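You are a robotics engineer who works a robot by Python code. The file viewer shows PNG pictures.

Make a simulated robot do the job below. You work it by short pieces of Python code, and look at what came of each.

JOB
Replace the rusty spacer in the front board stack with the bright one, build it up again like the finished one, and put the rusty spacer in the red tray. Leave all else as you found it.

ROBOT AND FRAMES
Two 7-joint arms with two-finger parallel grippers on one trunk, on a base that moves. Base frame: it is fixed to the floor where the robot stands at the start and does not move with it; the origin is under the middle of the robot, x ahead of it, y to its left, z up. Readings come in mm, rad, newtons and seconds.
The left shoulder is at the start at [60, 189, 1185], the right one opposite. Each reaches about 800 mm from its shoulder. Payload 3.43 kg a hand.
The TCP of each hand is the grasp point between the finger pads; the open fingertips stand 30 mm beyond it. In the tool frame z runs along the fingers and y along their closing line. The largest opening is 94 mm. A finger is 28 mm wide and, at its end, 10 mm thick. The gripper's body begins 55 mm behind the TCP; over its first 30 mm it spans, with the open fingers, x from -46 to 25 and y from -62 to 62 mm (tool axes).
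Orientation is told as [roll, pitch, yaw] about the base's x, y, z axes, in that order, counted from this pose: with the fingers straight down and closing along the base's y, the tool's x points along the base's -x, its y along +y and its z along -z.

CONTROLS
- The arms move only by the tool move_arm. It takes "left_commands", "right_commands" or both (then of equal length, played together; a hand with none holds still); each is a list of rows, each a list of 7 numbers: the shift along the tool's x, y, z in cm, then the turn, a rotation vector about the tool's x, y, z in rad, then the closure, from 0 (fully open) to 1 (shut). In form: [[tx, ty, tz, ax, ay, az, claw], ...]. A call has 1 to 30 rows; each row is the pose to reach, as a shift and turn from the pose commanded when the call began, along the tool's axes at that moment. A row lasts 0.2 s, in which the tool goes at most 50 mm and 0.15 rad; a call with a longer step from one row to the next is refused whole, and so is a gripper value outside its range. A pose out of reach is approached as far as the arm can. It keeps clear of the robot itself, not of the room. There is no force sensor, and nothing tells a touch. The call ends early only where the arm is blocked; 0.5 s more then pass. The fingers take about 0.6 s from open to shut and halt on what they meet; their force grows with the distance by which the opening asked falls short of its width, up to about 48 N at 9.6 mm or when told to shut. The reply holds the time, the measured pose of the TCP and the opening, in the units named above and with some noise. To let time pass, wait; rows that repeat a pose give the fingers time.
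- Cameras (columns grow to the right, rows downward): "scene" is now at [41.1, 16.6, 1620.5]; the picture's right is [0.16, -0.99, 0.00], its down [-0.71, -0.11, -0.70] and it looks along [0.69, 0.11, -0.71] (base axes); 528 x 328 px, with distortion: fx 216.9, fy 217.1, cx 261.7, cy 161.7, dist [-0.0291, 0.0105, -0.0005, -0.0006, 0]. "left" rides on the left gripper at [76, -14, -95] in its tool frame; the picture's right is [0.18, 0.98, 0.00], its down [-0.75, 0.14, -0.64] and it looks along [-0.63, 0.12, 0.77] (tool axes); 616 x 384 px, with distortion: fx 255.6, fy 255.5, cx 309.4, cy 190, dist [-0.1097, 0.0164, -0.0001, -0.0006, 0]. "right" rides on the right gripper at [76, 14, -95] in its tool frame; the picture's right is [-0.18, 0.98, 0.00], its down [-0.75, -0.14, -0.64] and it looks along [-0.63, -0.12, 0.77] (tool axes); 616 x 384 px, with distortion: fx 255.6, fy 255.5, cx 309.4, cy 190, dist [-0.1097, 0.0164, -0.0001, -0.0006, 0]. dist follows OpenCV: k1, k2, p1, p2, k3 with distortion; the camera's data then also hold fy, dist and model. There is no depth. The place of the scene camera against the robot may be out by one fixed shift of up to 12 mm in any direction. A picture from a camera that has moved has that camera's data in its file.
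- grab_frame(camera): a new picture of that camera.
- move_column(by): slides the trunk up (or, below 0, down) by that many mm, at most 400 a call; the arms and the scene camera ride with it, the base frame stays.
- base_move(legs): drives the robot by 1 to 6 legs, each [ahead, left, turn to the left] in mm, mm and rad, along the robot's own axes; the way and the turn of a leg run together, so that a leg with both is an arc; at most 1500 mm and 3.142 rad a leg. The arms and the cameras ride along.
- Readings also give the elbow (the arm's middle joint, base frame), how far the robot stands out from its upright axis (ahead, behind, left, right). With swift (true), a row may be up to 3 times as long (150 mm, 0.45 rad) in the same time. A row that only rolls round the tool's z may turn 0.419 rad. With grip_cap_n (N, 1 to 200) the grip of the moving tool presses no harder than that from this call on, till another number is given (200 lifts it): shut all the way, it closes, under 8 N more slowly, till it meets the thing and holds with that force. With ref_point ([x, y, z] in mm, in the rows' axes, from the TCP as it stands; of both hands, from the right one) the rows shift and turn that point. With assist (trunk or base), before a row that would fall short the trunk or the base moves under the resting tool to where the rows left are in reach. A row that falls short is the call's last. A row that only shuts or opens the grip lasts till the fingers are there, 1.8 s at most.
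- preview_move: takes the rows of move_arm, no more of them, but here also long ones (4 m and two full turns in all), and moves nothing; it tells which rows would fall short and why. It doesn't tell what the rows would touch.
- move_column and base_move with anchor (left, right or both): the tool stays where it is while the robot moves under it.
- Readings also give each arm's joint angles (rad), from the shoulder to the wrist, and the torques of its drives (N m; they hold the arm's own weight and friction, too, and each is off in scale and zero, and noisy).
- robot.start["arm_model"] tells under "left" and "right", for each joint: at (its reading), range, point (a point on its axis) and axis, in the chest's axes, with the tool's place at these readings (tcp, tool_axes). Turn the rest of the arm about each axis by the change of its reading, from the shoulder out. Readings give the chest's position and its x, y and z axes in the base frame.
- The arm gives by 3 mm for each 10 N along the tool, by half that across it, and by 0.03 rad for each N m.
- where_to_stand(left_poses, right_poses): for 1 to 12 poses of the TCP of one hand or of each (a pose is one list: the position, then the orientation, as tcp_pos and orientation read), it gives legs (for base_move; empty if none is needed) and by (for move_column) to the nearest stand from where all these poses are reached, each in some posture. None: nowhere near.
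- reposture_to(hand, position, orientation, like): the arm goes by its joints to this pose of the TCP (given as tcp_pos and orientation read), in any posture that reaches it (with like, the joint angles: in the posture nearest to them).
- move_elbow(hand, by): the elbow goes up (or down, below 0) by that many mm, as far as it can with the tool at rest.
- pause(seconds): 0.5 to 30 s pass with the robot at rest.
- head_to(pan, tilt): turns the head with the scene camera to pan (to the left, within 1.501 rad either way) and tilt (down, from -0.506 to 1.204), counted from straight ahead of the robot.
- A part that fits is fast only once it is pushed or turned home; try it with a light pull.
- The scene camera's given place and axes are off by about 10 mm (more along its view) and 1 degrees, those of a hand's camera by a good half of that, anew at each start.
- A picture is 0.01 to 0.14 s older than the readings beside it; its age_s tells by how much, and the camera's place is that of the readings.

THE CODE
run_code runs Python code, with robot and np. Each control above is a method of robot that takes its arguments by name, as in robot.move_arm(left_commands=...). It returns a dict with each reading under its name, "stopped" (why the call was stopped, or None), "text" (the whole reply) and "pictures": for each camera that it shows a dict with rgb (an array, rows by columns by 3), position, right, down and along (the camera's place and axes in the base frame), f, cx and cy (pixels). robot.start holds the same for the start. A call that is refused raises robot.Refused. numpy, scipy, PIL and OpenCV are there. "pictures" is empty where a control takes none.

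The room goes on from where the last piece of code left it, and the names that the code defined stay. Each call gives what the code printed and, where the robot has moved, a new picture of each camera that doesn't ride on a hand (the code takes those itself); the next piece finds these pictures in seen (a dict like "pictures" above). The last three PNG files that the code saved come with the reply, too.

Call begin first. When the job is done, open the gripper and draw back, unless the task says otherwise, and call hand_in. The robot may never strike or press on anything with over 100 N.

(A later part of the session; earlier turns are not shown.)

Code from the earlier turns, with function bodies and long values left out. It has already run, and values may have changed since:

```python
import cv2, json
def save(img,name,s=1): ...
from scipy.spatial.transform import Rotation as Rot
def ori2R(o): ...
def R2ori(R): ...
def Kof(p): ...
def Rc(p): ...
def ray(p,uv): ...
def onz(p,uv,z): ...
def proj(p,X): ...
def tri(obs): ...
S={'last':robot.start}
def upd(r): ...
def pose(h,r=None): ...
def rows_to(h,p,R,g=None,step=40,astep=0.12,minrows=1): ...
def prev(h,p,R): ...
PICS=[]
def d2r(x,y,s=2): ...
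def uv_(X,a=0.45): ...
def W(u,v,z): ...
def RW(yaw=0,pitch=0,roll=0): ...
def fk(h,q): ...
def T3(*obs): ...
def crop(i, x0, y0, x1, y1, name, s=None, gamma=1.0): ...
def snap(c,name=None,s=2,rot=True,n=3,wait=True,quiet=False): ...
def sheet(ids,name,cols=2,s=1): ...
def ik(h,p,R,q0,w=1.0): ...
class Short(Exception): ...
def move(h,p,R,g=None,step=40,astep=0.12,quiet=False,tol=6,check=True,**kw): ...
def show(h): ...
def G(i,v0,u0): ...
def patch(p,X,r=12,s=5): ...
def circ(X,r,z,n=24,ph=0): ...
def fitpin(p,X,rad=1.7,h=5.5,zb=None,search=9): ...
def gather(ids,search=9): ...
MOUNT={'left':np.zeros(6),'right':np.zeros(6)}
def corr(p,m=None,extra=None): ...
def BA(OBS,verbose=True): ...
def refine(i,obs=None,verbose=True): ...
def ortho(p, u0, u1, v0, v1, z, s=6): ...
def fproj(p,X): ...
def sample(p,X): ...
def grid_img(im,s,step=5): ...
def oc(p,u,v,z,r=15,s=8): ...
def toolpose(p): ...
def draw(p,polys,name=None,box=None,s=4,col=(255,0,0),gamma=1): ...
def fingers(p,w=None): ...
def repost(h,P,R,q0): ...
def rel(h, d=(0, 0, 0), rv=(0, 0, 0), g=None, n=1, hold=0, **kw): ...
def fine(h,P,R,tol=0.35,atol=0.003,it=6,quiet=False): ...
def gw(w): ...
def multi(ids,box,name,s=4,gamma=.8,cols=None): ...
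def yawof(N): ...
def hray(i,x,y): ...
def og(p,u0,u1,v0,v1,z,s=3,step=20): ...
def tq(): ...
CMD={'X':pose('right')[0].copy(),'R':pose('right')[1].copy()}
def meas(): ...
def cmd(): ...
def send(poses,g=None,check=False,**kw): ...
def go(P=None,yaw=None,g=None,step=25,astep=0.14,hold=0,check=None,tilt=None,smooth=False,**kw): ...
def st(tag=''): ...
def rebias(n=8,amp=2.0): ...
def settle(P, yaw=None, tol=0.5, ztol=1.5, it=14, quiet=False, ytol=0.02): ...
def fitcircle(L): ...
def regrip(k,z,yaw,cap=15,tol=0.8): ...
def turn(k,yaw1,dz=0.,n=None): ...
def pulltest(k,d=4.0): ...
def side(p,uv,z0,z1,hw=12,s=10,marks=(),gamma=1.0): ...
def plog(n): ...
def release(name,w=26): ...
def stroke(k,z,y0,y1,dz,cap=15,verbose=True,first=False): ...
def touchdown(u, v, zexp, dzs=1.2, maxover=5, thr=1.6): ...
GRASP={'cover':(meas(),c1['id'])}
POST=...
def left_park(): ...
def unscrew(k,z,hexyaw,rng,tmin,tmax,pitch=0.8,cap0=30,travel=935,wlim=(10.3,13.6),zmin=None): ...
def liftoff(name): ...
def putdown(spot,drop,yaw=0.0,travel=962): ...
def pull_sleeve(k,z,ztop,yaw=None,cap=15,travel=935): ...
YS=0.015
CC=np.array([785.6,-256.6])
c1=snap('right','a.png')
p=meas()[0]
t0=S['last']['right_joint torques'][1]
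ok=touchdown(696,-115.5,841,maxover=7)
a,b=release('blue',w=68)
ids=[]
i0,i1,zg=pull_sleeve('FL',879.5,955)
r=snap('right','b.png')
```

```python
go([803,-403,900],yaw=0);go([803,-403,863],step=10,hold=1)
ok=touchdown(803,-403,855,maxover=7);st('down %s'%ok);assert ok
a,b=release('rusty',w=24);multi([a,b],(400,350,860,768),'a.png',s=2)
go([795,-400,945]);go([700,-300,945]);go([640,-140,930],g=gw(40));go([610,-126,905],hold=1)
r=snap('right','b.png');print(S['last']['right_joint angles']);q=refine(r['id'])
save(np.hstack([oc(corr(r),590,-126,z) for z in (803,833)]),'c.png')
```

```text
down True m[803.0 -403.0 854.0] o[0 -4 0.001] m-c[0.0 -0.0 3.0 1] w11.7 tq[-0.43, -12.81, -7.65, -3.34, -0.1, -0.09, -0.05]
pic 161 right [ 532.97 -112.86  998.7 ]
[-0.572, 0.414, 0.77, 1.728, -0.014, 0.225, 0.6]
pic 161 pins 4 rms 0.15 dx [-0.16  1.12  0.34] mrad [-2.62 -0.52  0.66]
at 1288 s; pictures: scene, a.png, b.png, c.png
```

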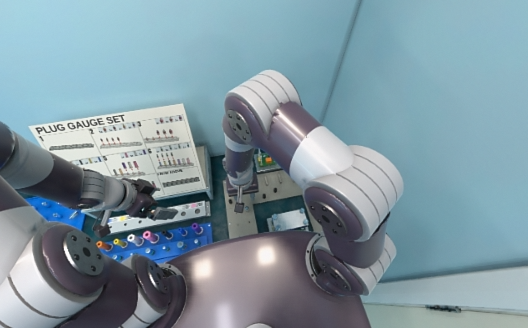

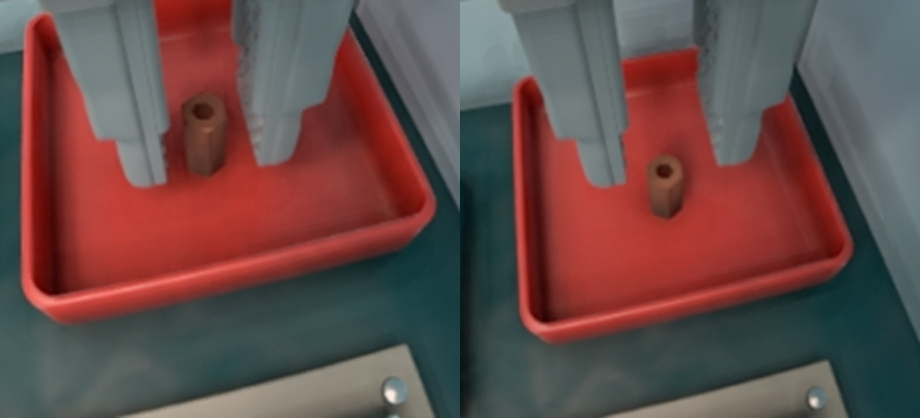

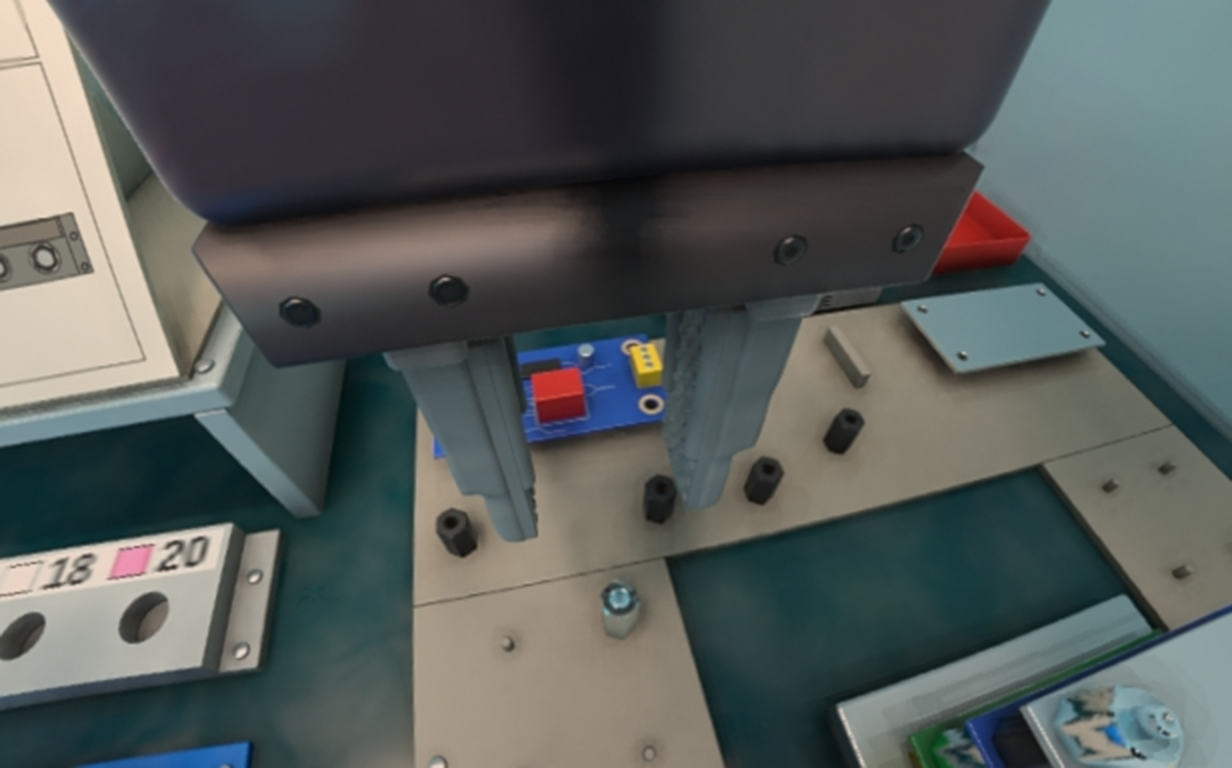

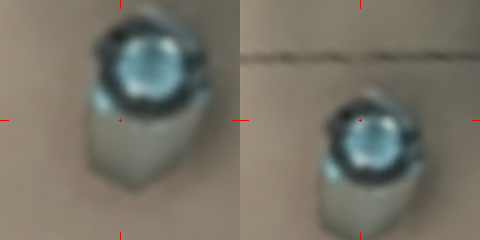

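```python
def tortho(p,zt,r=15,s=8,x0=0,y0=0,gamma=1.):
    # view on the plane tool z = zt ; up = forward (tool -x), left = tool +y
    q=corr(p);X,R=pose('right',p['state']);a=np.arange(r,-r,-1/s);F,L=np.meshgrid(a+x0,a+y0,indexing='ij')
    P=X+np.stack([-F,L,np.full_like(F,zt)],-1)@R.T
    im=sample(q,P)
    if gamma!=1: im=(255*(im/255.)**gamma).astype(np.uint8)
    return grid_img(im,s)
def hexdraw(im,af,f=0,l=0,s=8,rad=None,col=(255,255,0)):
    h,w=im.shape[:2];a=np.arange(7)*np.pi/3;R_=af/np.sqrt(3)
    if af: cv2.polylines(im,[np.round(16*np.c_[w/2-s*(l+R_*np.sin(a)),h/2-s*(f+R_*np.cos(a))]).astype(np.int32)],False,col,1,cv2.LINE_AA,4)
    if rad: cv2.circle(im,(int(round(16*(w/2-s*l))),int(round(16*(h/2-s*f)))),int(16*s*rad),col,1,cv2.LINE_AA,4)
    return im
B=np.array([587.7,-127.8])
go([*B,885],yaw=0.0,g=gw(23));go([*B,858],step=8,hold=1);go([*B,855.5],hold=1);settle([*B,855.5],tol=0.6,ztol=0.8)
r0=snap('right');z0=meas()[0][2]
go(g=1.0,grip_cap_n=20,hold=1);st('closed');r1=snap('right');p=meas()[0];zg=p[2]
for dz in (3,7,12): go([*p[:2],p[2]+dz],step=3,hold=1)
st('off');r2=snap('right');print(S['last']['right_joint angles'])
save(np.hstack([hexdraw(tortho(r0,z0-832.5,s=12),12,s=12,rad=3.2),hexdraw(tortho(r1,zg-832.5,s=12),12,s=12,rad=3.2),hexdraw(tortho(r2,zg-832.5,s=12),12,s=12,rad=3.2)]),'a.png')
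multi([r0['id'],r1['id'],r2['id']],(480,370,740,640),'b.png',s=4)
```

```text
settle3 m[587.7 -128.2 855.3] o[-2 -3 0.002] m-c[1.6 0.1 -1.1 2] w22.6 tq[-0.76, -11.31, -7.02, -1.63, -0.05, -0.08, -0.03]
pic 162 right [ 511.19 -112.66  951.4 ]
closed m[587.5 -128.5 855.1] o[2 -2 0.002] m-c[1.5 -0.2 -1.3 2] w11.5 tq[-0.79, -10.61, -6.18, -1.14, -0.13, 0.04, 0.04]
pic 163 right [ 509.46 -114.39  950.7 ]
off m[587.2 -128.2 867.8] o[1 0 0.001] m-c[-0.2 0.3 0.7 1] w11.5 tq[-1.02, -11.04, -7.38, -1.91, -0.11, -0.07, 0.01]
pic 164 right [ 512.07 -111.76  962.7 ]
[-0.607, 0.497, 0.822, 1.714, 0.014, 0.105, 0.607]
at 1298 s; pictures: scene, a.png, b.png
```

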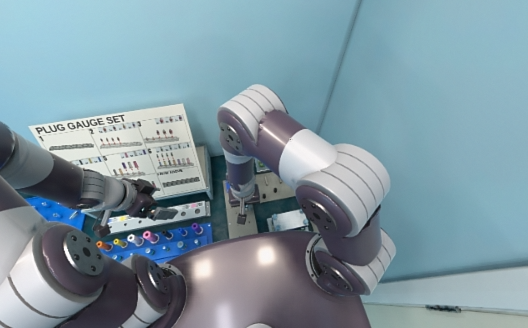

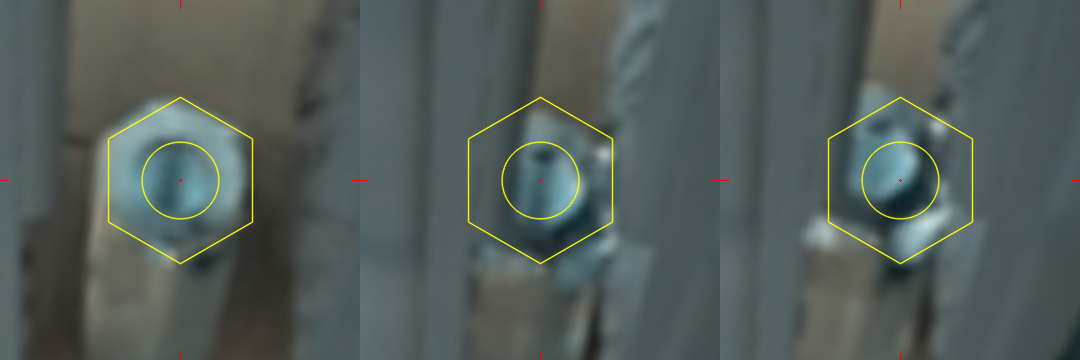

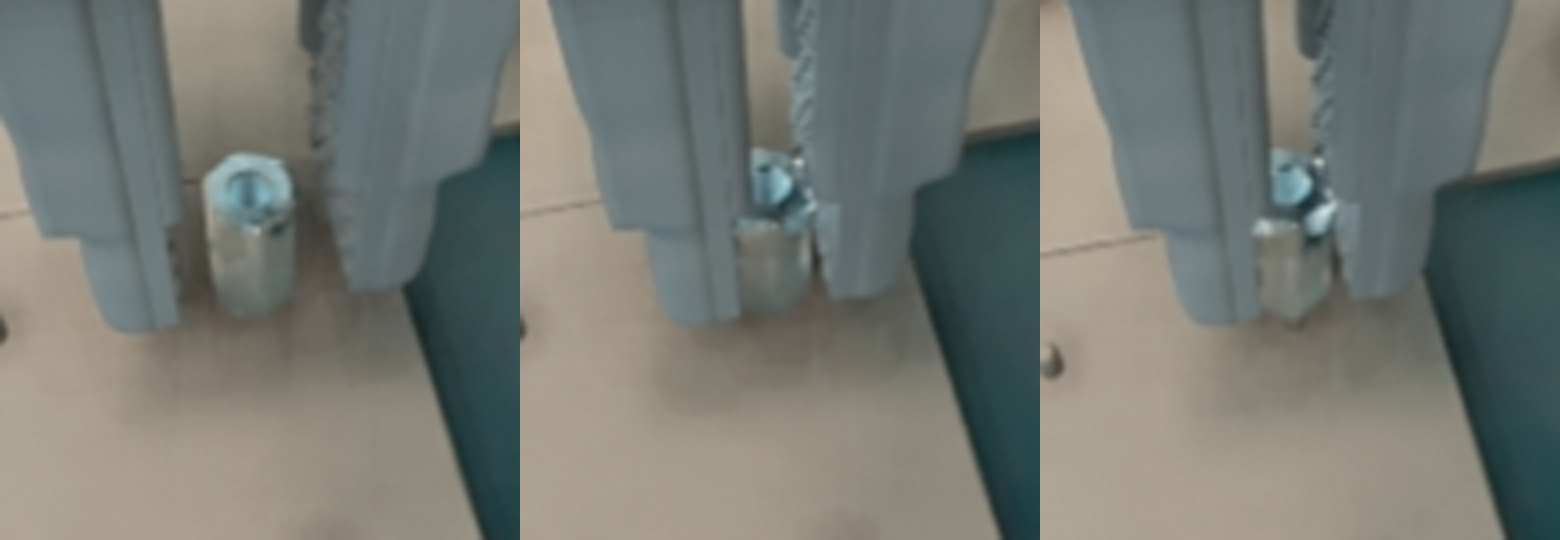

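```python
T=[];Rs=[]
for p in PICS:
    if p['cam']=='right' and p['id']>4:
        X,R=pose('right',p['state']);T.append(R.T@(p['position']-X));Rs.append(Rot.from_matrix(R.T@Rc(p)).as_rotvec())
T=np.array(T);tc0=np.median(T,0);Rc0=Rot.from_rotvec(np.median(Rs,0)).as_matrix();print(tc0,T.std(0),np.std(Rs,0)*1e3)
def tool_of(p):
    R=Rc(p)@Rc0.T;return p['position']-R@tc0,R
def tortho(p,zt,r=15,s=8,x0=0,y0=0,gamma=1.):
    q=corr(p);X,R=tool_of(p);a=np.arange(r,-r,-1/s);F,L=np.meshgrid(a+x0,a+y0,indexing='ij')
    im=sample(q,X+np.stack([-F,L,np.full_like(F,zt)],-1)@R.T)
    if gamma!=1: im=(255*(im/255.)**gamma).astype(np.uint8)
    return grid_img(im,s)
def still(n=6):
    for k in range(n):
        a=meas()[0];upd(robot.pause(seconds=0.5))
        if np.linalg.norm(meas()[0]-a)<0.15: return
def shot(quiet=False):
    for k in range(4):
        still();ps=[robot.grab_frame(camera='right')['pictures']['right'] for j in range(3)]
        if max(np.linalg.norm(q['position']-ps[0]['position']) for q in ps)<0.15: break
    p=ps[-1];p['rgb']=np.clip(np.mean([q['rgb'].astype(np.float32) for q in ps],0)+.5,0,255).astype(np.uint8);p['cam']='right';p['state']={k:v for k,v in S['last'].items() if k not in('pictures','text','arm_model')}
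    PICS.append(p);p['id']=len(PICS)-1;p['tcp']=uv_(tool_of(p)[0])
    if not quiet: print('pic',p['id'],'tcp',p['tcp'],'reading',meas()[0])
    return p
for r in (r0,r1,r2): print(uv_(tool_of(r)[0]),uv_(pose('right',r['state'])[0]))
go([*B,930]);go([700,-200,975]);go([*POST['FL'],968],yaw=YS,hold=1);settle([*POST['FL'],968],tol=0.6,ztol=0.8)
r3=shot();ztop=zg-832.5
save(np.hstack([hexdraw(tortho(r0,uv_(tool_of(r0)[0])[2]-832.5,s=12),12,s=12,rad=3.2),hexdraw(tortho(r3,ztop,s=12),12,s=12,rad=3.2),hexdraw(tortho(r3,ztop+30,s=12),12,s=12),hexdraw(tortho(r3,r3['tcp'][2]-893,s=12),0,s=12,rad=2)]),'a.png')
multi([r3['id']],(480,370,740,700),'b.png',s=5)
```

```text
[ 76.31  14.63 -94.88] [0.96 0.81 0.94] [1.46 1.46 1.45]
[ 587.65 -127.33  856.65] [ 587.79 -128.12  855.2 ]
[ 585.95 -128.7   855.92] [ 587.39 -128.49  855.1 ]
[ 588.45 -126.18  867.86] [ 587.25 -128.08  867.6 ]
settle13 m[764.7 -211.8 967.6] o[-1 -4 0.011] m-c[-0.6 -1.0 -1.3 -4] w11.5 tq[-0.35, -14.3, -9.3, -3.95, -0.07, -0.1, -0.03]
pic 165 tcp [ 765.21 -211.39  967.03] reading [ 764.61 -211.98  967.6 ]
at 1311 s; pictures: scene, a.png, b.png
```

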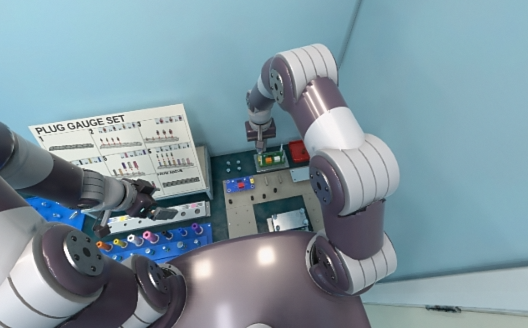

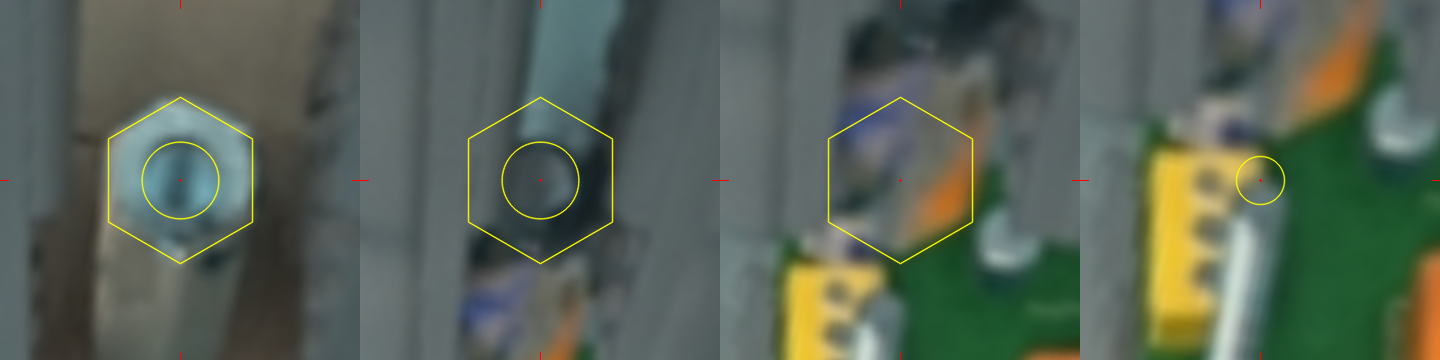

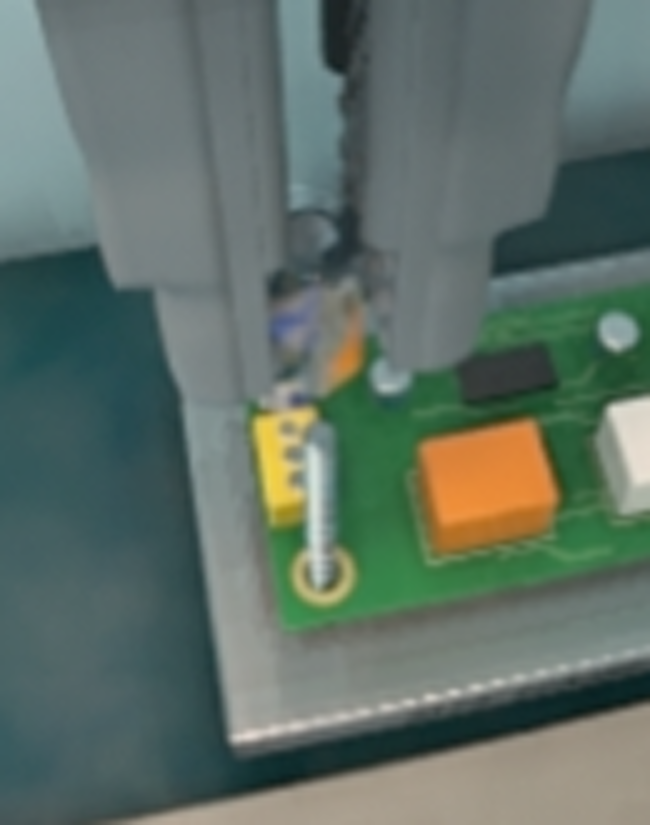

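```python
def cam_at(p,X,R):
    q=dict(p);q.pop('pos0',None);q['position']=X+R@tc0;q['right'],q['down'],q['along']=(R@Rc0).T;return corr(q)
def shift(a,b,s):
    ga,gb=[cv2.GaussianBlur(cv2.cvtColor(x,cv2.COLOR_RGB2GRAY).astype(np.float32),(0,0),2) for x in (a,b)]
    M=np.eye(2,3,dtype=np.float32);cc,M=cv2.findTransformECC(ga,gb,M,cv2.MOTION_TRANSLATION,(3,200,1e-6))
    return np.array([M[1,2],M[0,2]])/s,cc   # camera displacement in (u,v)
P0_=np.array([*POST['FL'],975.]);go(P0_,hold=2);ref=shot(True);Xr,Rr=CMD['X'].copy(),CMD['R'].copy()
box=(752,790,-300,-232,830)
a=ortho(cam_at(ref,Xr,Rr),*box,4)
for d in [(0,0),(0,.4),(0,.8),(0,1.2),(0,1.6),(0,2),(0,1.6),(0,1.2),(0,.8),(0,0.4),(0,0),(.4,0),(.8,0),(1.2,0),(1.6,0),(2,0),(1.6,0),(1.2,0),(.8,0),(.4,0),(0,0)]:
    go(P0_+[*d,0],hold=1);p=shot(True);sft,cc=shift(a,ortho(cam_at(p,Xr,Rr),*box,4),4)
    print(d,'img',sft,'read',meas()[0]-P0_,'camtcp',p['tcp']-P0_,(meas()[1][:2]*1e3).round(),round(cc,3))
```

```text
(0, 0) img [0.05 0.02] read [-0.08 -0.45 -0.8 ] camtcp [ 0.45 -0.72  0.92] [-1. -4.] 1.0
(0, 0.4) img [0.04 0.02] read [-0.08 -0.45 -0.9 ] camtcp [ 0.45 -0.72  0.92] [-1. -4.] 1.0
(0, 0.8) img [ 0.28 -0.1 ] read [0.32 0.13 0.9 ] camtcp [ 0.74 -0.08  0.84] [-1. -4.] 0.998
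(0, 1.2) img [-0.09  0.92] read [-0.27  0.31  0.  ] camtcp [ 0.4   0.06 -0.78] [-1. -4.] 0.999
(0, 1.6) img [-0.11  0.91] read [-0.27  0.31  0.  ] camtcp [ 0.4   0.06 -0.88] [-1. -4.] 0.998
(0, 2) img [0.17 2.27] read [-0.14  1.02 -0.5 ] camtcp [ 0.66  1.14 -1.19] [-1. -4.] 0.999
(0, 1.6) img [-0.03  1.92] read [-0.05  0.98 -0.9 ] camtcp [ 0.53  0.87 -1.19] [-1. -4.] 0.998
(0, 1.2) img [0.81 1.35] read [ 1.07  0.32 -0.3 ] camtcp [ 0.57  0.09 -0.72] [-1. -4.] 0.998
(0, 0.8) img [0.82 1.36] read [ 1.07  0.32 -0.4 ] camtcp [ 0.56  0.09 -0.72] [-1. -4.] 0.997
(0, 0.4) img [0.41 0.63] read [ 0.97  1.04 -0.3 ] camtcp [ 0.67  1.03 -0.75] [-1. -4.] 0.999
(0, 0) img [0.22 0.31] read [ 0.8   0.68 -0.3 ] camtcp [ 0.5   0.67 -0.75] [-1. -4.] 0.999
(0.4, 0) img [0.2  0.32] read [ 0.8   0.68 -0.3 ] camtcp [ 0.4   0.72 -0.75] [-1. -4.] 0.999
(0.8, 0) img [1.23 0.79] read [ 0.6  -0.89  1.2 ] camtcp [ 1.62 -0.84 -0.09] [-1. -4.] 0.998
(1.2, 0) img [1.25 0.79] read [ 0.6  -0.89  1.2 ] camtcp [ 1.63 -0.85 -0.09] [-1. -4.] 0.999
(1.6, 0) img [ 2.65 -0.12] read [ 1.9  -1.19  0.9 ] camtcp [ 2.44 -1.3   0.57] [-1. -4.] 0.997
(2, 0) img [ 2.64 -0.11] read [ 1.9  -1.19  0.9 ] camtcp [ 2.44 -1.3   0.57] [-1. -4.] 0.997
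(1.6, 0) img [ 2.64 -0.11] read [ 1.9  -1.19  0.9 ] camtcp [ 2.44 -1.3   0.57] [-1. -4.] 0.997
(1.2, 0) img [ 2.49 -0.46] read [ 1.72 -1.55  0.9 ] camtcp [ 2.31 -1.57  0.67] [-1. -4.] 0.998
(0.8, 0) img [ 2.47 -0.45] read [ 1.72 -1.55  0.9 ] camtcp [ 2.31 -1.57  0.67] [-1. -4.] 0.998
(0.4, 0) img [ 1.57 -0.25] read [ 0.42 -0.8   0.  ] camtcp [ 1.3  -0.99 -1.63] [-1. -4.] 0.998
(0, 0) img [ 1.4  -0.61] read [ 0.24 -1.16  0.  ] camtcp [ 1.17 -1.26 -1.63] [-1. -4.] 0.998
at 1335 s; pictures: scene
```

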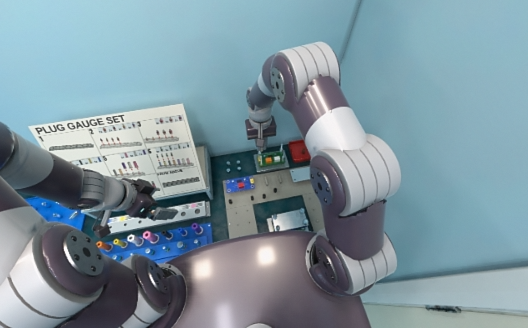

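```python
def left_watch(P=(690,-140,905),yaw=-0.9,pit=-0.78):
    X=uv_(pose('left')[0])
    if X[1]>0: move('left',W(600,-40,1000),RW(-0.9,-0.5),tol=14,quiet=True)
    move('left',W(650,-100,945),RW(-0.9,-0.68),tol=14,quiet=True)
    move('left',W(*P),RW(yaw,pit),tol=14)
go([*POST['FL'],968]);go([*POST['FL'],952],step=4,hold=1)
left_watch((712,-150,895),-0.95,-0.8)
r4=shot();p=snap('left','b.png')
save(np.hstack([side(corr(p),POST['FL'],870,935,hw=20,s=12),np.vstack([hexdraw(tortho(PICS[156],879-855,s=13),12,s=13,rad=3.2),hexdraw(tortho(PICS[156],879-825,s=13),12,s=13)]),np.vstack([hexdraw(tortho(r4,ztop,s=13),12,s=13,rad=3.2),hexdraw(tortho(r4,ztop+30,s=13),12,s=13)])]),'a.png')
```

```text
left [ 712.65 -150.35  896.  ] [0.004, -0.796, -0.958] w 94.0 q [-0.358, 0.468, 1.063, 1.459, -0.707, -0.677, 0.129] t 1340.9 
pic 188 tcp [ 766.05 -212.93  950.  ] reading [ 767.05 -213.61  950.5 ]
pic 189 left [629.43 -59.39 909.2 ]
at 1342 s; pictures: scene, b.png, a.png
```

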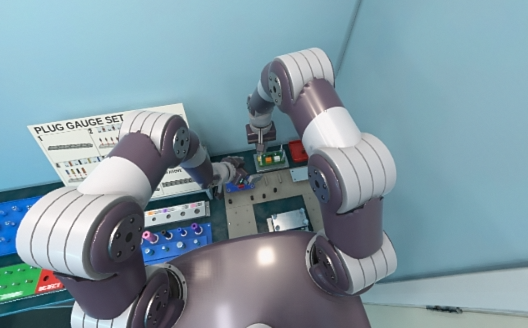

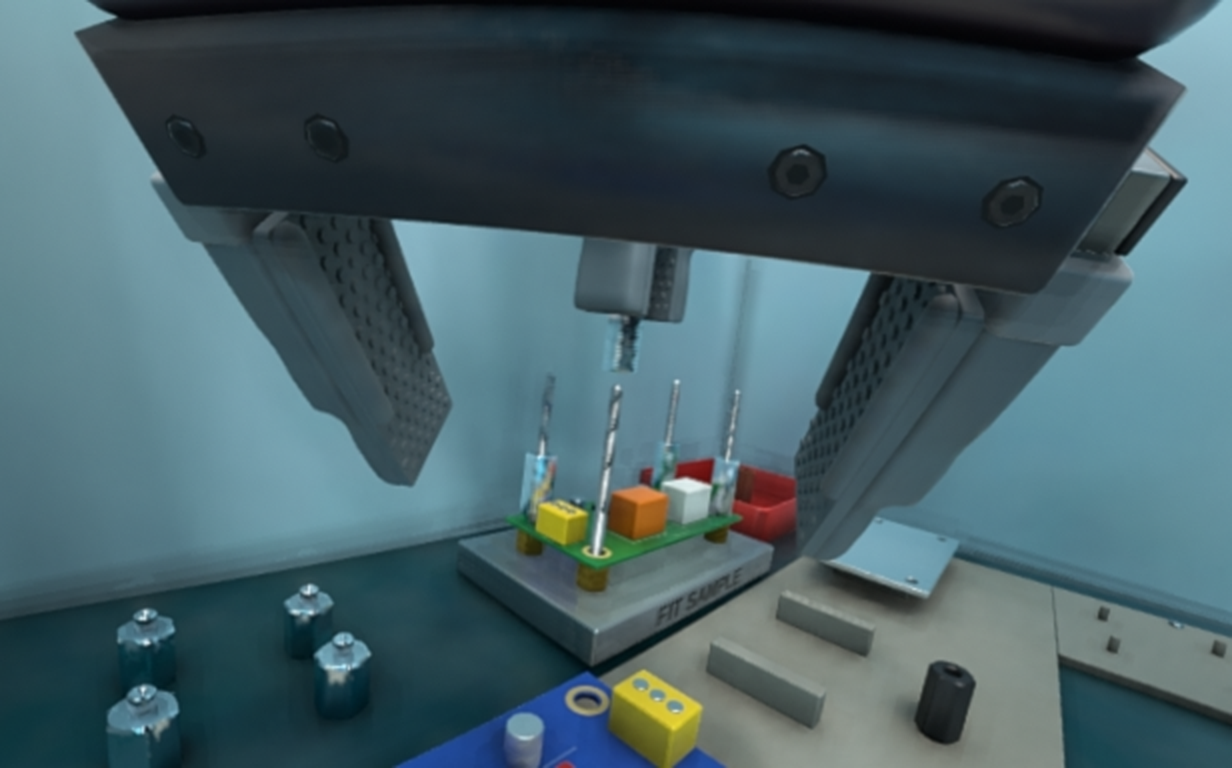

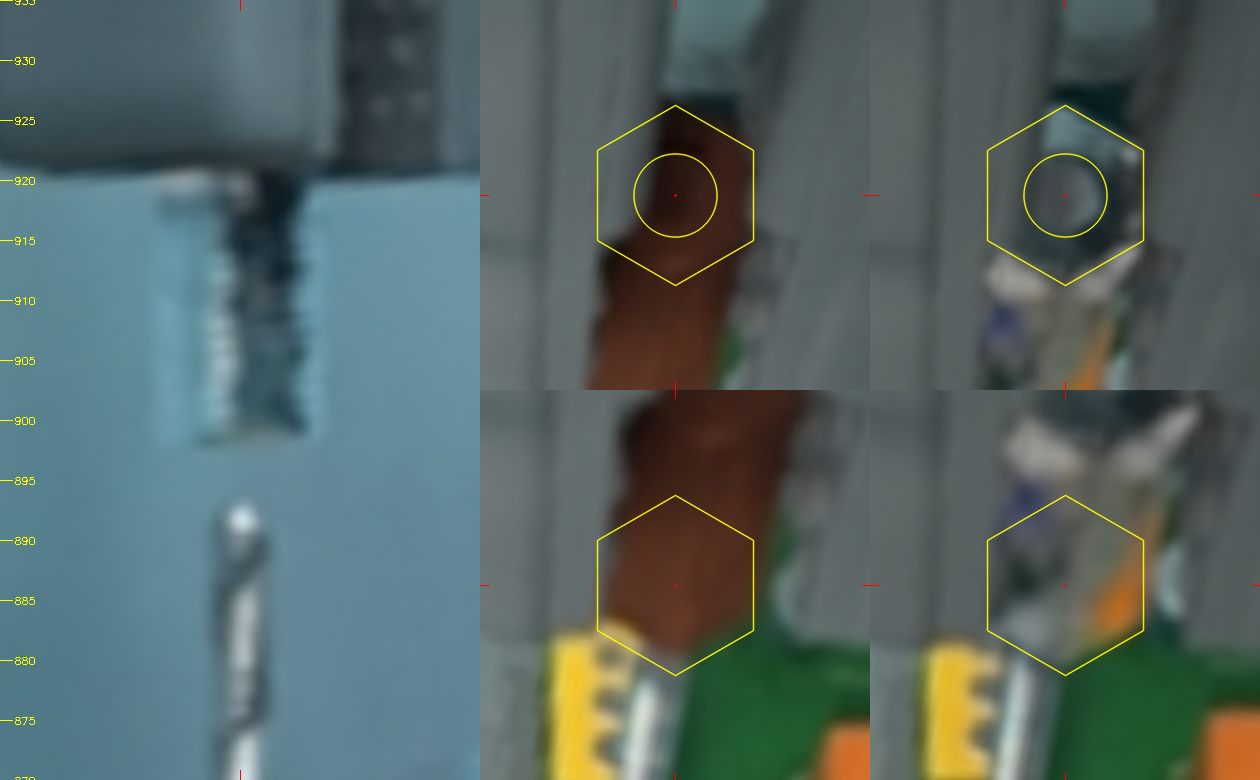

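```python
camT=tc0+Rc0@MOUNT['right'][:3];print(camT)
def look(k,zb,af,name='a.png',f=0,l=0,z0=878,z1=920):
    r=shot();p=snap('left',wait=False,quiet=True)
    im=hexdraw(tortho(r,zb,r=18,s=14,x0=-6),af,f=f+6,l=l,s=14)
    h,w=im.shape[:2]
    for sg in (-2.5,2.5):   # where the rod's flanks must run
        pts=[]
        for d in (12,60):
            t=(zb-camT[2])/(zb+d-camT[2]);F=-camT[0]+(f+camT[0])*t;L=camT[1]+(l+sg-camT[1])*t
            pts.append((w/2-14*L,h/2-14*(F+6)))
        cv2.polylines(im,[np.round(np.array(pts)*16).astype(np.int32)],False,(255,0,0),1,cv2.LINE_AA,4)
    sd=side(corr(p),POST[k],z0,z1,hw=22,s=12)
    sd=np.clip((sd.astype(float)-sd.mean())*1.6+140,0,255).astype(np.uint8)
    for x in range(12,sd.shape[1],12): cv2.line(sd,(x,sd.shape[0]-(14 if (x-264)%60==0 else 7)),(x,sd.shape[0]),(255,0,0),1)
    save(np.hstack([sd[:504],im[:504]]),name);print('cmd',cmd()[0],'left cam',uv_(p['position']));return r,p
go(cmd()[0]+[-1.1,1.3,-3],hold=1)
look('FL',ztop+30,12);
```

```text
[  75.19   12.29 -100.51]
pic 190 tcp [ 764.98 -212.23  947.9 ] reading [ 764.6  -210.87  946.5 ]
cmd [ 764.4 -210.4  949. ] left cam [629.43 -59.39 909.2 ]
at 1344 s; pictures: scene, a.png
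```

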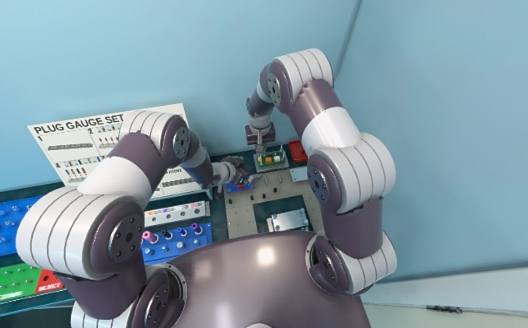

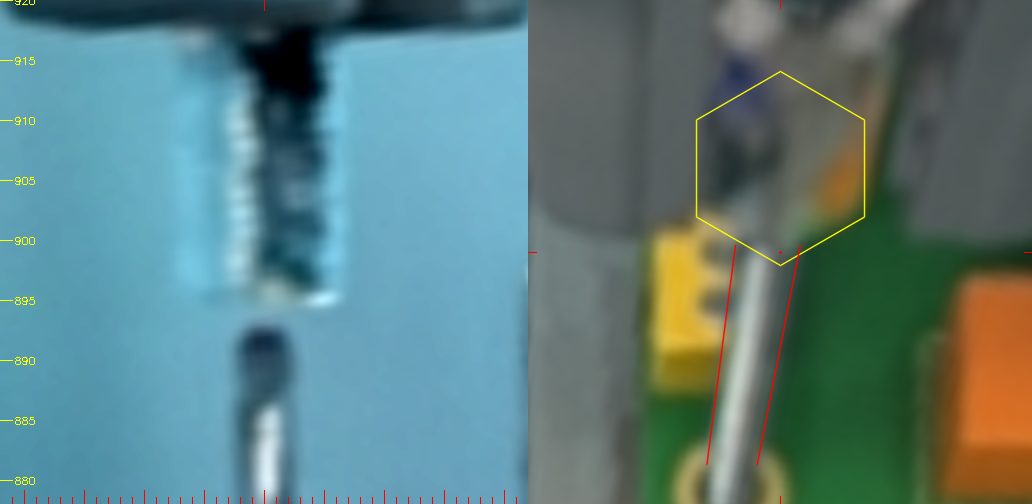

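```python
def slide(zend,first=(1.5,1.5,1.5,1.5,2),step=5,thr=2.2,verbose=True):
    # down along the rod; returns False if blocked before zend+4
    u,v,z=cmd()[0];base=[S['last']['right_joint torques'][1]];ds=list(first)
    while z>zend+4:
        d=ds.pop(0) if ds else min(step,z-zend-3.9);z-=d
        go([u,v,z],step=2.5,hold=1);t=S['last']['right_joint torques'][1];e=meas()[0][2]-z
        if verbose: st('  %.1f'%z)
        if e>2.3 and t-np.median(base)>thr or e>4: return False
        base.append(t)
    return True
ok=slide(879);print(ok)
p=snap('left');crop(p['id'],480,300,800,680,'a.png')
```

```text
947.5 m[764.6 -210.9 946.5] o[1 -4 0.011] m-c[0.2 -0.5 -1.0 -4] w11.5 tq[-0.65, -14.02, -9.56, -4.03, -0.07, -0.04, 0.01]
  946.0 m[764.1 -211.9 946.2] o[1 -4 0.011] m-c[-0.3 -1.5 0.2 -4] w11.5 tq[-0.79, -13.98, -9.47, -4.09, -0.07, -0.08, -0.01]
  944.5 m[765.3 -212.3 944.2] o[1 -4 0.011] m-c[0.9 -1.9 -0.3 -4] w11.5 tq[-0.9, -14.08, -9.74, -3.96, -0.01, -0.06, -0.02]
  943.0 m[763.3 -211.2 944.3] o[-1 -4 0.011] m-c[-1.1 -0.8 1.3 -4] w11.5 tq[-1.8, -13.78, -10.01, -4.64, 0.05, -0.16, 0.04]
  941.0 m[764.9 -210.7 940.2] o[-3 -4 0.011] m-c[0.5 -0.3 -0.8 -4] w11.5 tq[-1.89, -14.23, -9.35, -4.01, 0.31, -0.23, -0.02]
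  936.0 m[763.9 -210.0 936.4] o[-3 -4 0.011] m-c[-0.5 0.4 0.4 -4] w11.5 tq[-1.85, -13.99, -9.41, -4.36, 0.35, -0.2, -0.07]
  931.0 m[765.8 -210.9 930.4] o[-2 0 0.010] m-c[1.4 -0.5 -0.6 -5] w11.5 tq[-1.22, -14.54, -10.7, -5.11, 0.23, -0.65, -0.07]
  926.0 m[764.3 -212.3 926.3] o[-0 -2 0.010] m-c[-0.1 -1.9 0.3 -5] w11.5 tq[-1.15, -15.16, -9.61, -4.15, 0.0, -0.42, -0.02]
  921.0 m[763.8 -211.4 922.1] o[-2 -4 0.010] m-c[-0.6 -1.0 1.1 -5] w11.5 tq[-2.58, -14.04, -9.85, -4.62, 0.35, -0.5, 0.03]
  916.0 m[766.5 -211.6 914.8] o[-4 0 0.011] m-c[2.1 -1.2 -1.2 -4] w11.5 tq[-1.35, -15.57, -10.08, -4.77, 0.29, -0.74, -0.04]
  911.0 m[764.7 -210.8 910.0] o[-2 -4 0.012] m-c[0.3 -0.4 -1.0 -3] w11.5 tq[-1.71, -14.63, -9.82, -4.43, 0.31, -0.4, -0.06]
  906.0 m[764.9 -211.8 904.7] o[-0 -4 0.012] m-c[0.5 -1.4 -1.3 -3] w11.5 tq[-0.41, -15.32, -9.6, -4.17, 0.13, -0.39, -0.01]
  901.0 m[764.3 -211.8 901.0] o[-0 -4 0.012] m-c[-0.1 -1.4 0.0 -3] w11.5 tq[-0.89, -14.84, -9.39, -3.73, -0.04, -0.12, -0.02]
  896.0 m[763.9 -211.6 895.9] o[-2 -4 0.012] m-c[-0.5 -1.2 -0.1 -3] w11.5 tq[-1.8, -14.43, -9.46, -4.16, 0.21, -0.22, 0.03]
  891.0 m[764.9 -211.2 891.1] o[-2 -4 0.012] m-c[0.5 -0.8 0.1 -3] w11.5 tq[-1.87, -14.62, -9.27, -3.98, 0.32, -0.24, -0.01]
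  886.0 m[765.0 -211.7 885.0] o[-2 -4 0.012] m-c[0.6 -1.3 -1.0 -3] w11.5 tq[-1.99, -15.01, -8.98, -3.84, 0.26, -0.19, -0.02]
  882.9 m[764.4 -211.0 883.4] o[-2 -4 0.012] m-c[0.0 -0.6 0.5 -3] w11.5 tq[-1.84, -14.52, -9.16, -4.02, 0.21, -0.17, 0.03]
True
pic 192 left [630.19 -59.87 909.2 ]
at 1356 s; pictures: scene, a.png
```

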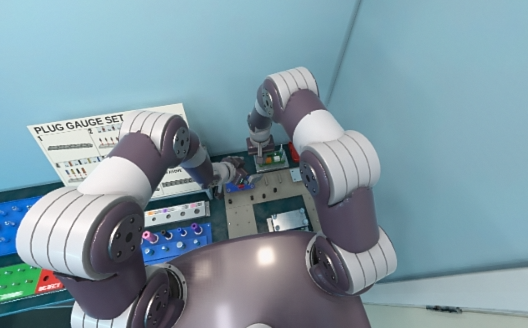

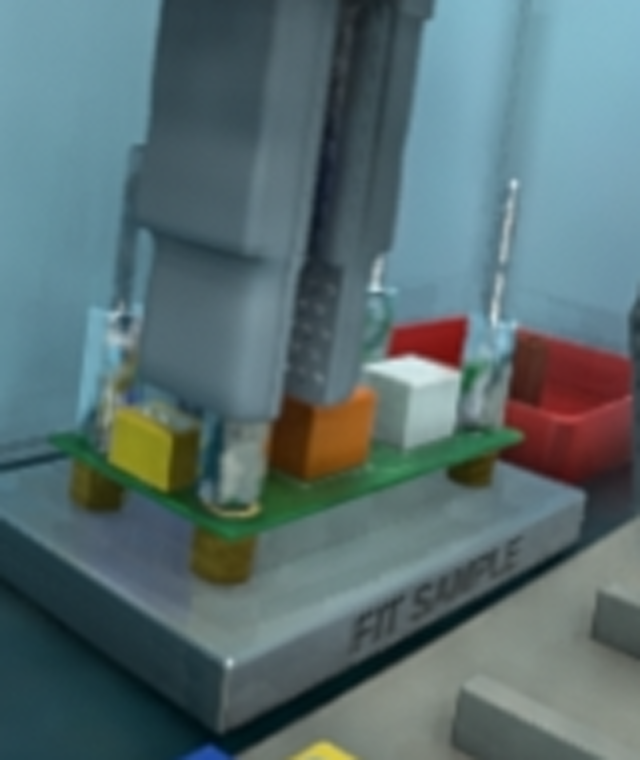

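```python
ok=touchdown(764.8,-211.2,879,maxover=6);st('down %s'%ok);assert ok
go([764.8,-211.2,meas()[0][2]-0.5],hold=1);go(g=gw(22),hold=2);go([765,-211.2,935],step=10,hold=1)
p=snap('left');crop(p['id'],480,340,800,680,'a.png')
move('left',W(650,-100,945),RW(-0.9,-0.68),tol=14,quiet=True);left_park()
go([760,-230,940],yaw=YS+np.pi/2,g=gw(68));go([696,-115.5,935]);go([696,-115.5,870]);go([696,-115.5,840.3],step=8,hold=1)
r0=shot();go(g=1.0,grip_cap_n=20,hold=1);st('closed');r1=shot()
go([696,-115.5,850],step=3);go([696,-115.5,880],step=10,hold=1);r2=shot()
def boardview(p,zt,s=6):
    q=corr(p);X,R=tool_of(p);F,L=np.meshgrid(np.arange(60,-60,-1/s),np.arange(34,-34,-1/s),indexing='ij')
    return sample(q,X+np.stack([-F,L,np.full_like(F,zt)],-1)@R.T)
A=boardview(PICS[148],26.5);Bv=boardview(r2,26.5)
def rigid(a,b,s,mask=None):
    ga,gb=[cv2.GaussianBlur(cv2.cvtColor(x,cv2.COLOR_RGB2GRAY).astype(np.float32),(0,0),2) for x in (a,b)]
    ga,gb=[g-cv2.GaussianBlur(g,(0,0),12) for g in (ga,gb)]
    M=np.eye(2,3,dtype=np.float32);cc,M=cv2.findTransformECC(ga,gb,M,cv2.MOTION_AFFINE,(3,300,1e-6),mask)
    c=np.array([a.shape[1]/2,a.shape[0]/2]);d=M@[*c,1]-c
    print('fwd',round(-d[1]/s,2),'left',round(-d[0]/s,2),'M',np.round(M[:,:2],4).tolist(),'cc',round(cc,3));return -d[::-1]/s
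m=np.zeros(A.shape[:2],np.uint8);m[30:-30,50:-50]=255
rigid(A,Bv,6,m);save(np.hstack([A,Bv]),'b.png')
```

```text
down True m[764.5 -211.0 880.1] o[-2 -4 0.012] m-c[-0.3 0.2 2.0 -3] w11.5 tq[-2.25, -13.2, -8.18, -3.41, 0.17, -0.42, 0.06]
pic 193 left [630.15 -59.52 909.2 ]
left [ 574.57  109.37 1030.7 ] [0.0, -0.349, -0.902] w 94.0 q [0.431, 0.035, 0.405, 2.417, -2.091, -0.396, 0.792] t 1364.7 
pic 194 tcp [ 696.79 -115.36  841.73] reading [ 694.02 -115.58  841.7 ]
closed m[695.5 -116.7 840.5] o[-0 -4 1.588] m-c[-0.5 -1.2 0.2 2] w55.1 tq[-0.51, -13.52, -7.85, -2.57, -0.16, -0.14, 0.0]
pic 195 tcp [ 695.05 -117.14  840.55] reading [ 695.46 -116.72  840.5 ]
pic 196 tcp [ 696.1  -115.04  880.67] reading [ 696.23 -116.76  880.9 ]
fwd 1.27 left 0.02 M [[0.9943000078201294, 0.002099999925121665], [-0.003000000026077032, 0.9930999875068665]] cc 0.923
at 1378 s; pictures: scene, a.png, b.png
```

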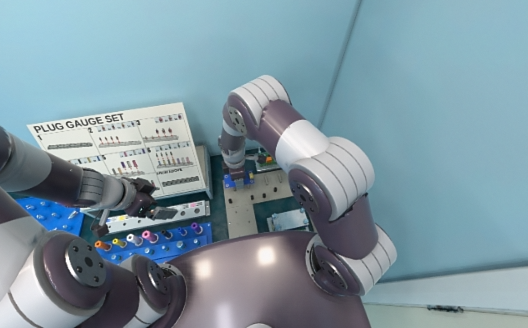

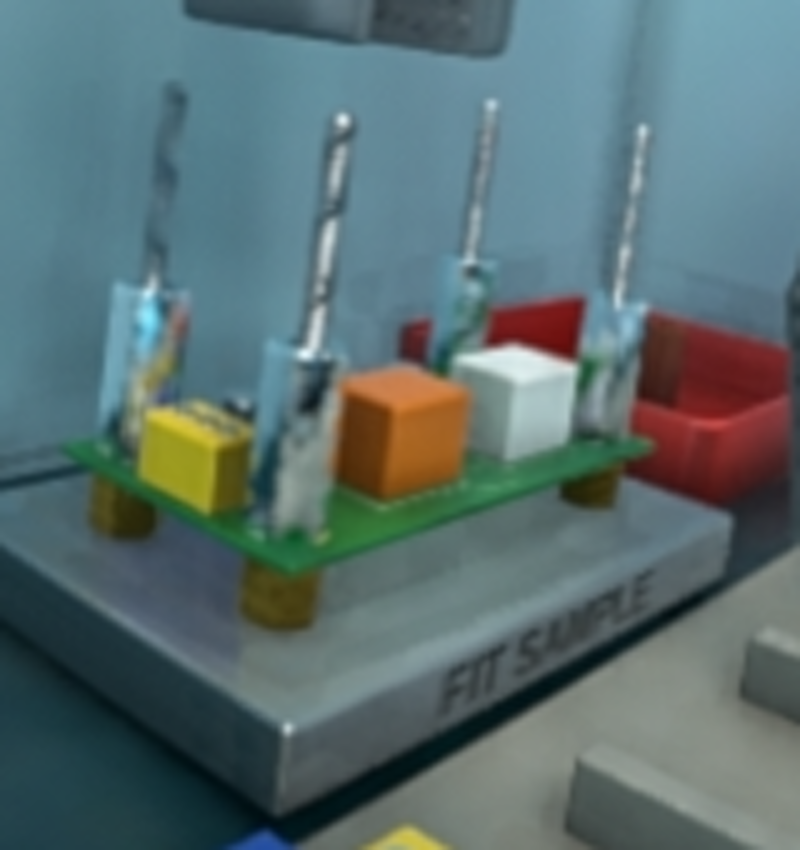

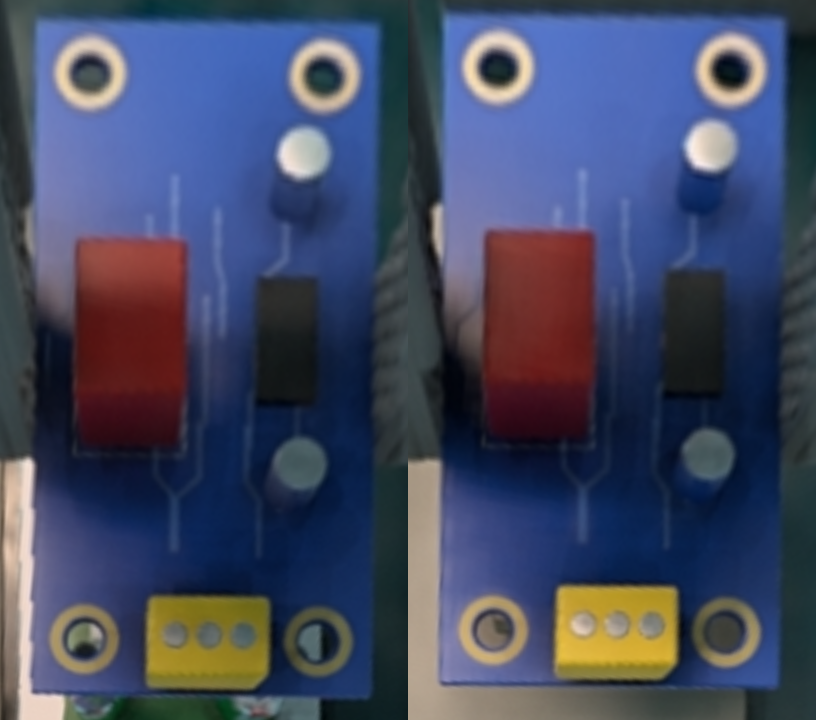

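```python
go([696,-130,945]);go([775,-258,945]);go([785.2,-258.3,938],hold=1);go([785.2,-258.3,926],step=4,hold=1)
left_watch((700,-135,895),-0.95,-0.8)
def holes(r,zt,f0=0,l0=0,s=24,rr=8):
    ims=[tortho(r,zt,r=rr,s=s,x0=f0+a,y0=l0+b) for a in (46.5,-46.5) for b in (19.3,-19.3)]
    return np.vstack([np.hstack(ims[:2]),np.hstack(ims[2:])])
r=shot();p=snap('left',wait=False);save(holes(r,26.5,1.7,0),'a.png');crop(p['id'],480,300,820,520,'b.png')
```

```text
left [ 700.62 -137.54  895.5 ] [0.002, -0.798, -0.958] w 94.0 q [-0.33, 0.368, 1.216, 1.405, -0.745, -0.682, 0.14] t 1386.0 
pic 197 tcp [ 788.05 -260.1   926.75] reading [ 788.03 -259.83  926.6 ]
pic 198 left [618.92 -46.43 905.9 ]
at 1387 s; pictures: scene, a.png, b.png
```

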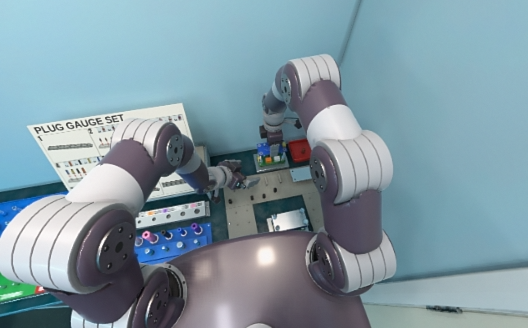

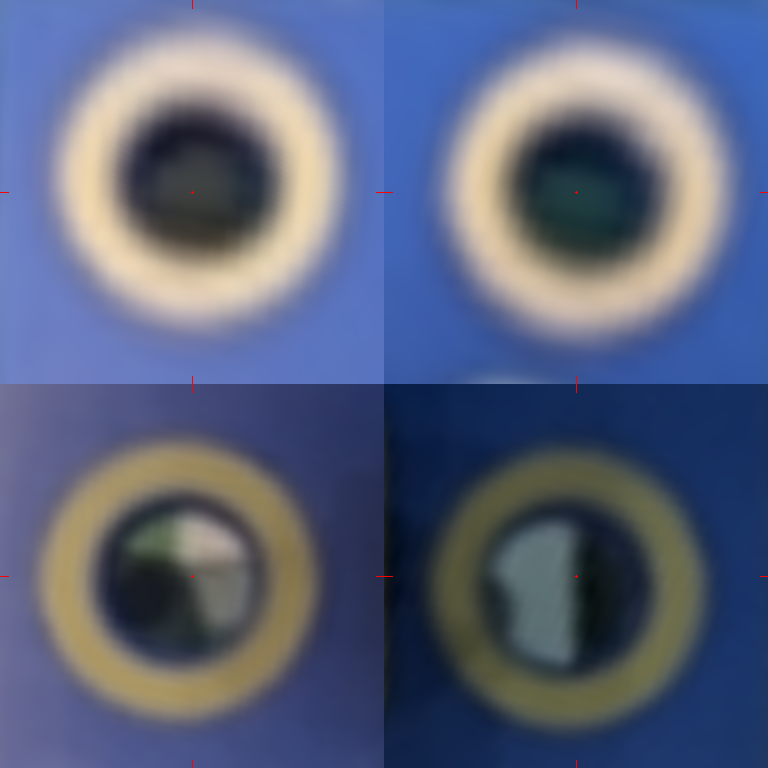

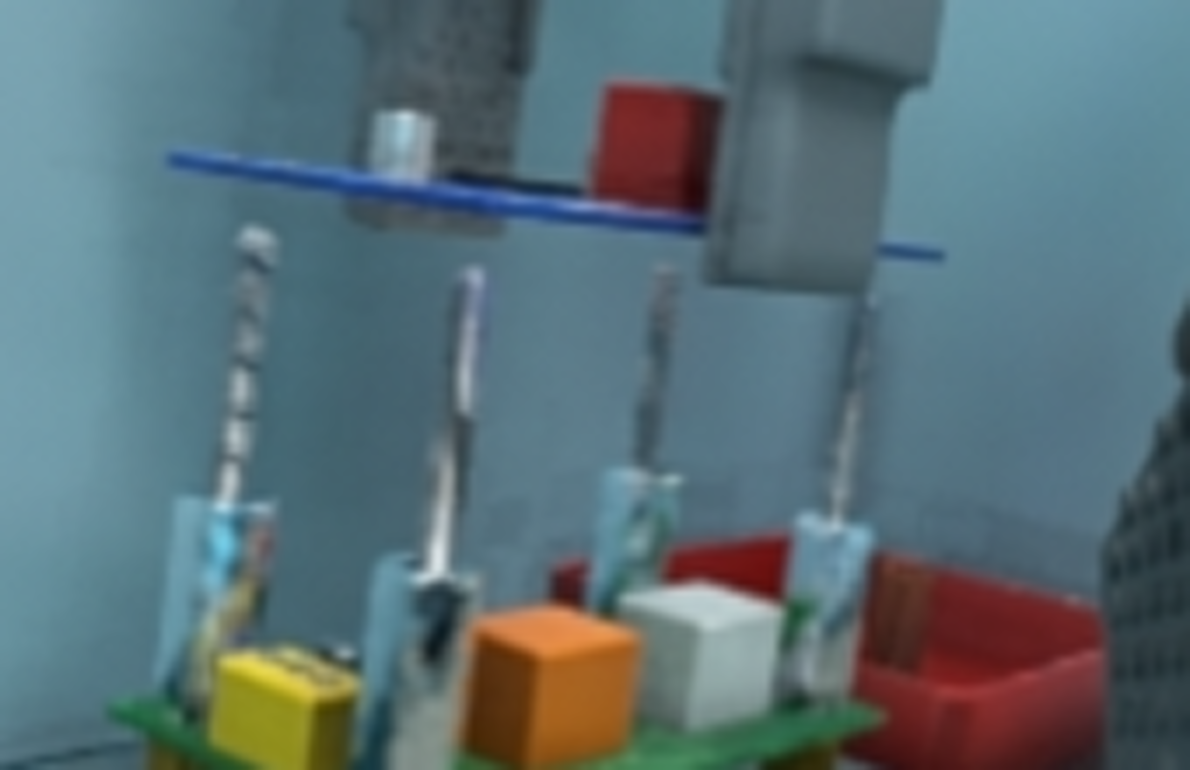

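```python
go(cmd()[0]+[-1.8,1.3,-4],hold=1)
r=shot();p=snap('left',wait=False);save(holes(r,26.5,1.7,0),'a.png');crop(p['id'],480,300,820,520,'b.png');st()
```

```text
pic 199 tcp [ 784.42 -257.5   922.11] reading [ 783.57 -257.57  922.5 ]
pic 200 left [618.79 -46.48 906.  ]
 m[783.6 -257.6 922.5] o[-0 -4 1.588] m-c[0.2 -0.6 0.5 2] w55.1 tq[-0.8, -14.98, -9.63, -4.27, -0.05, -0.04, -0.01]
at 1389 s; pictures: scene, a.png, b.png
```

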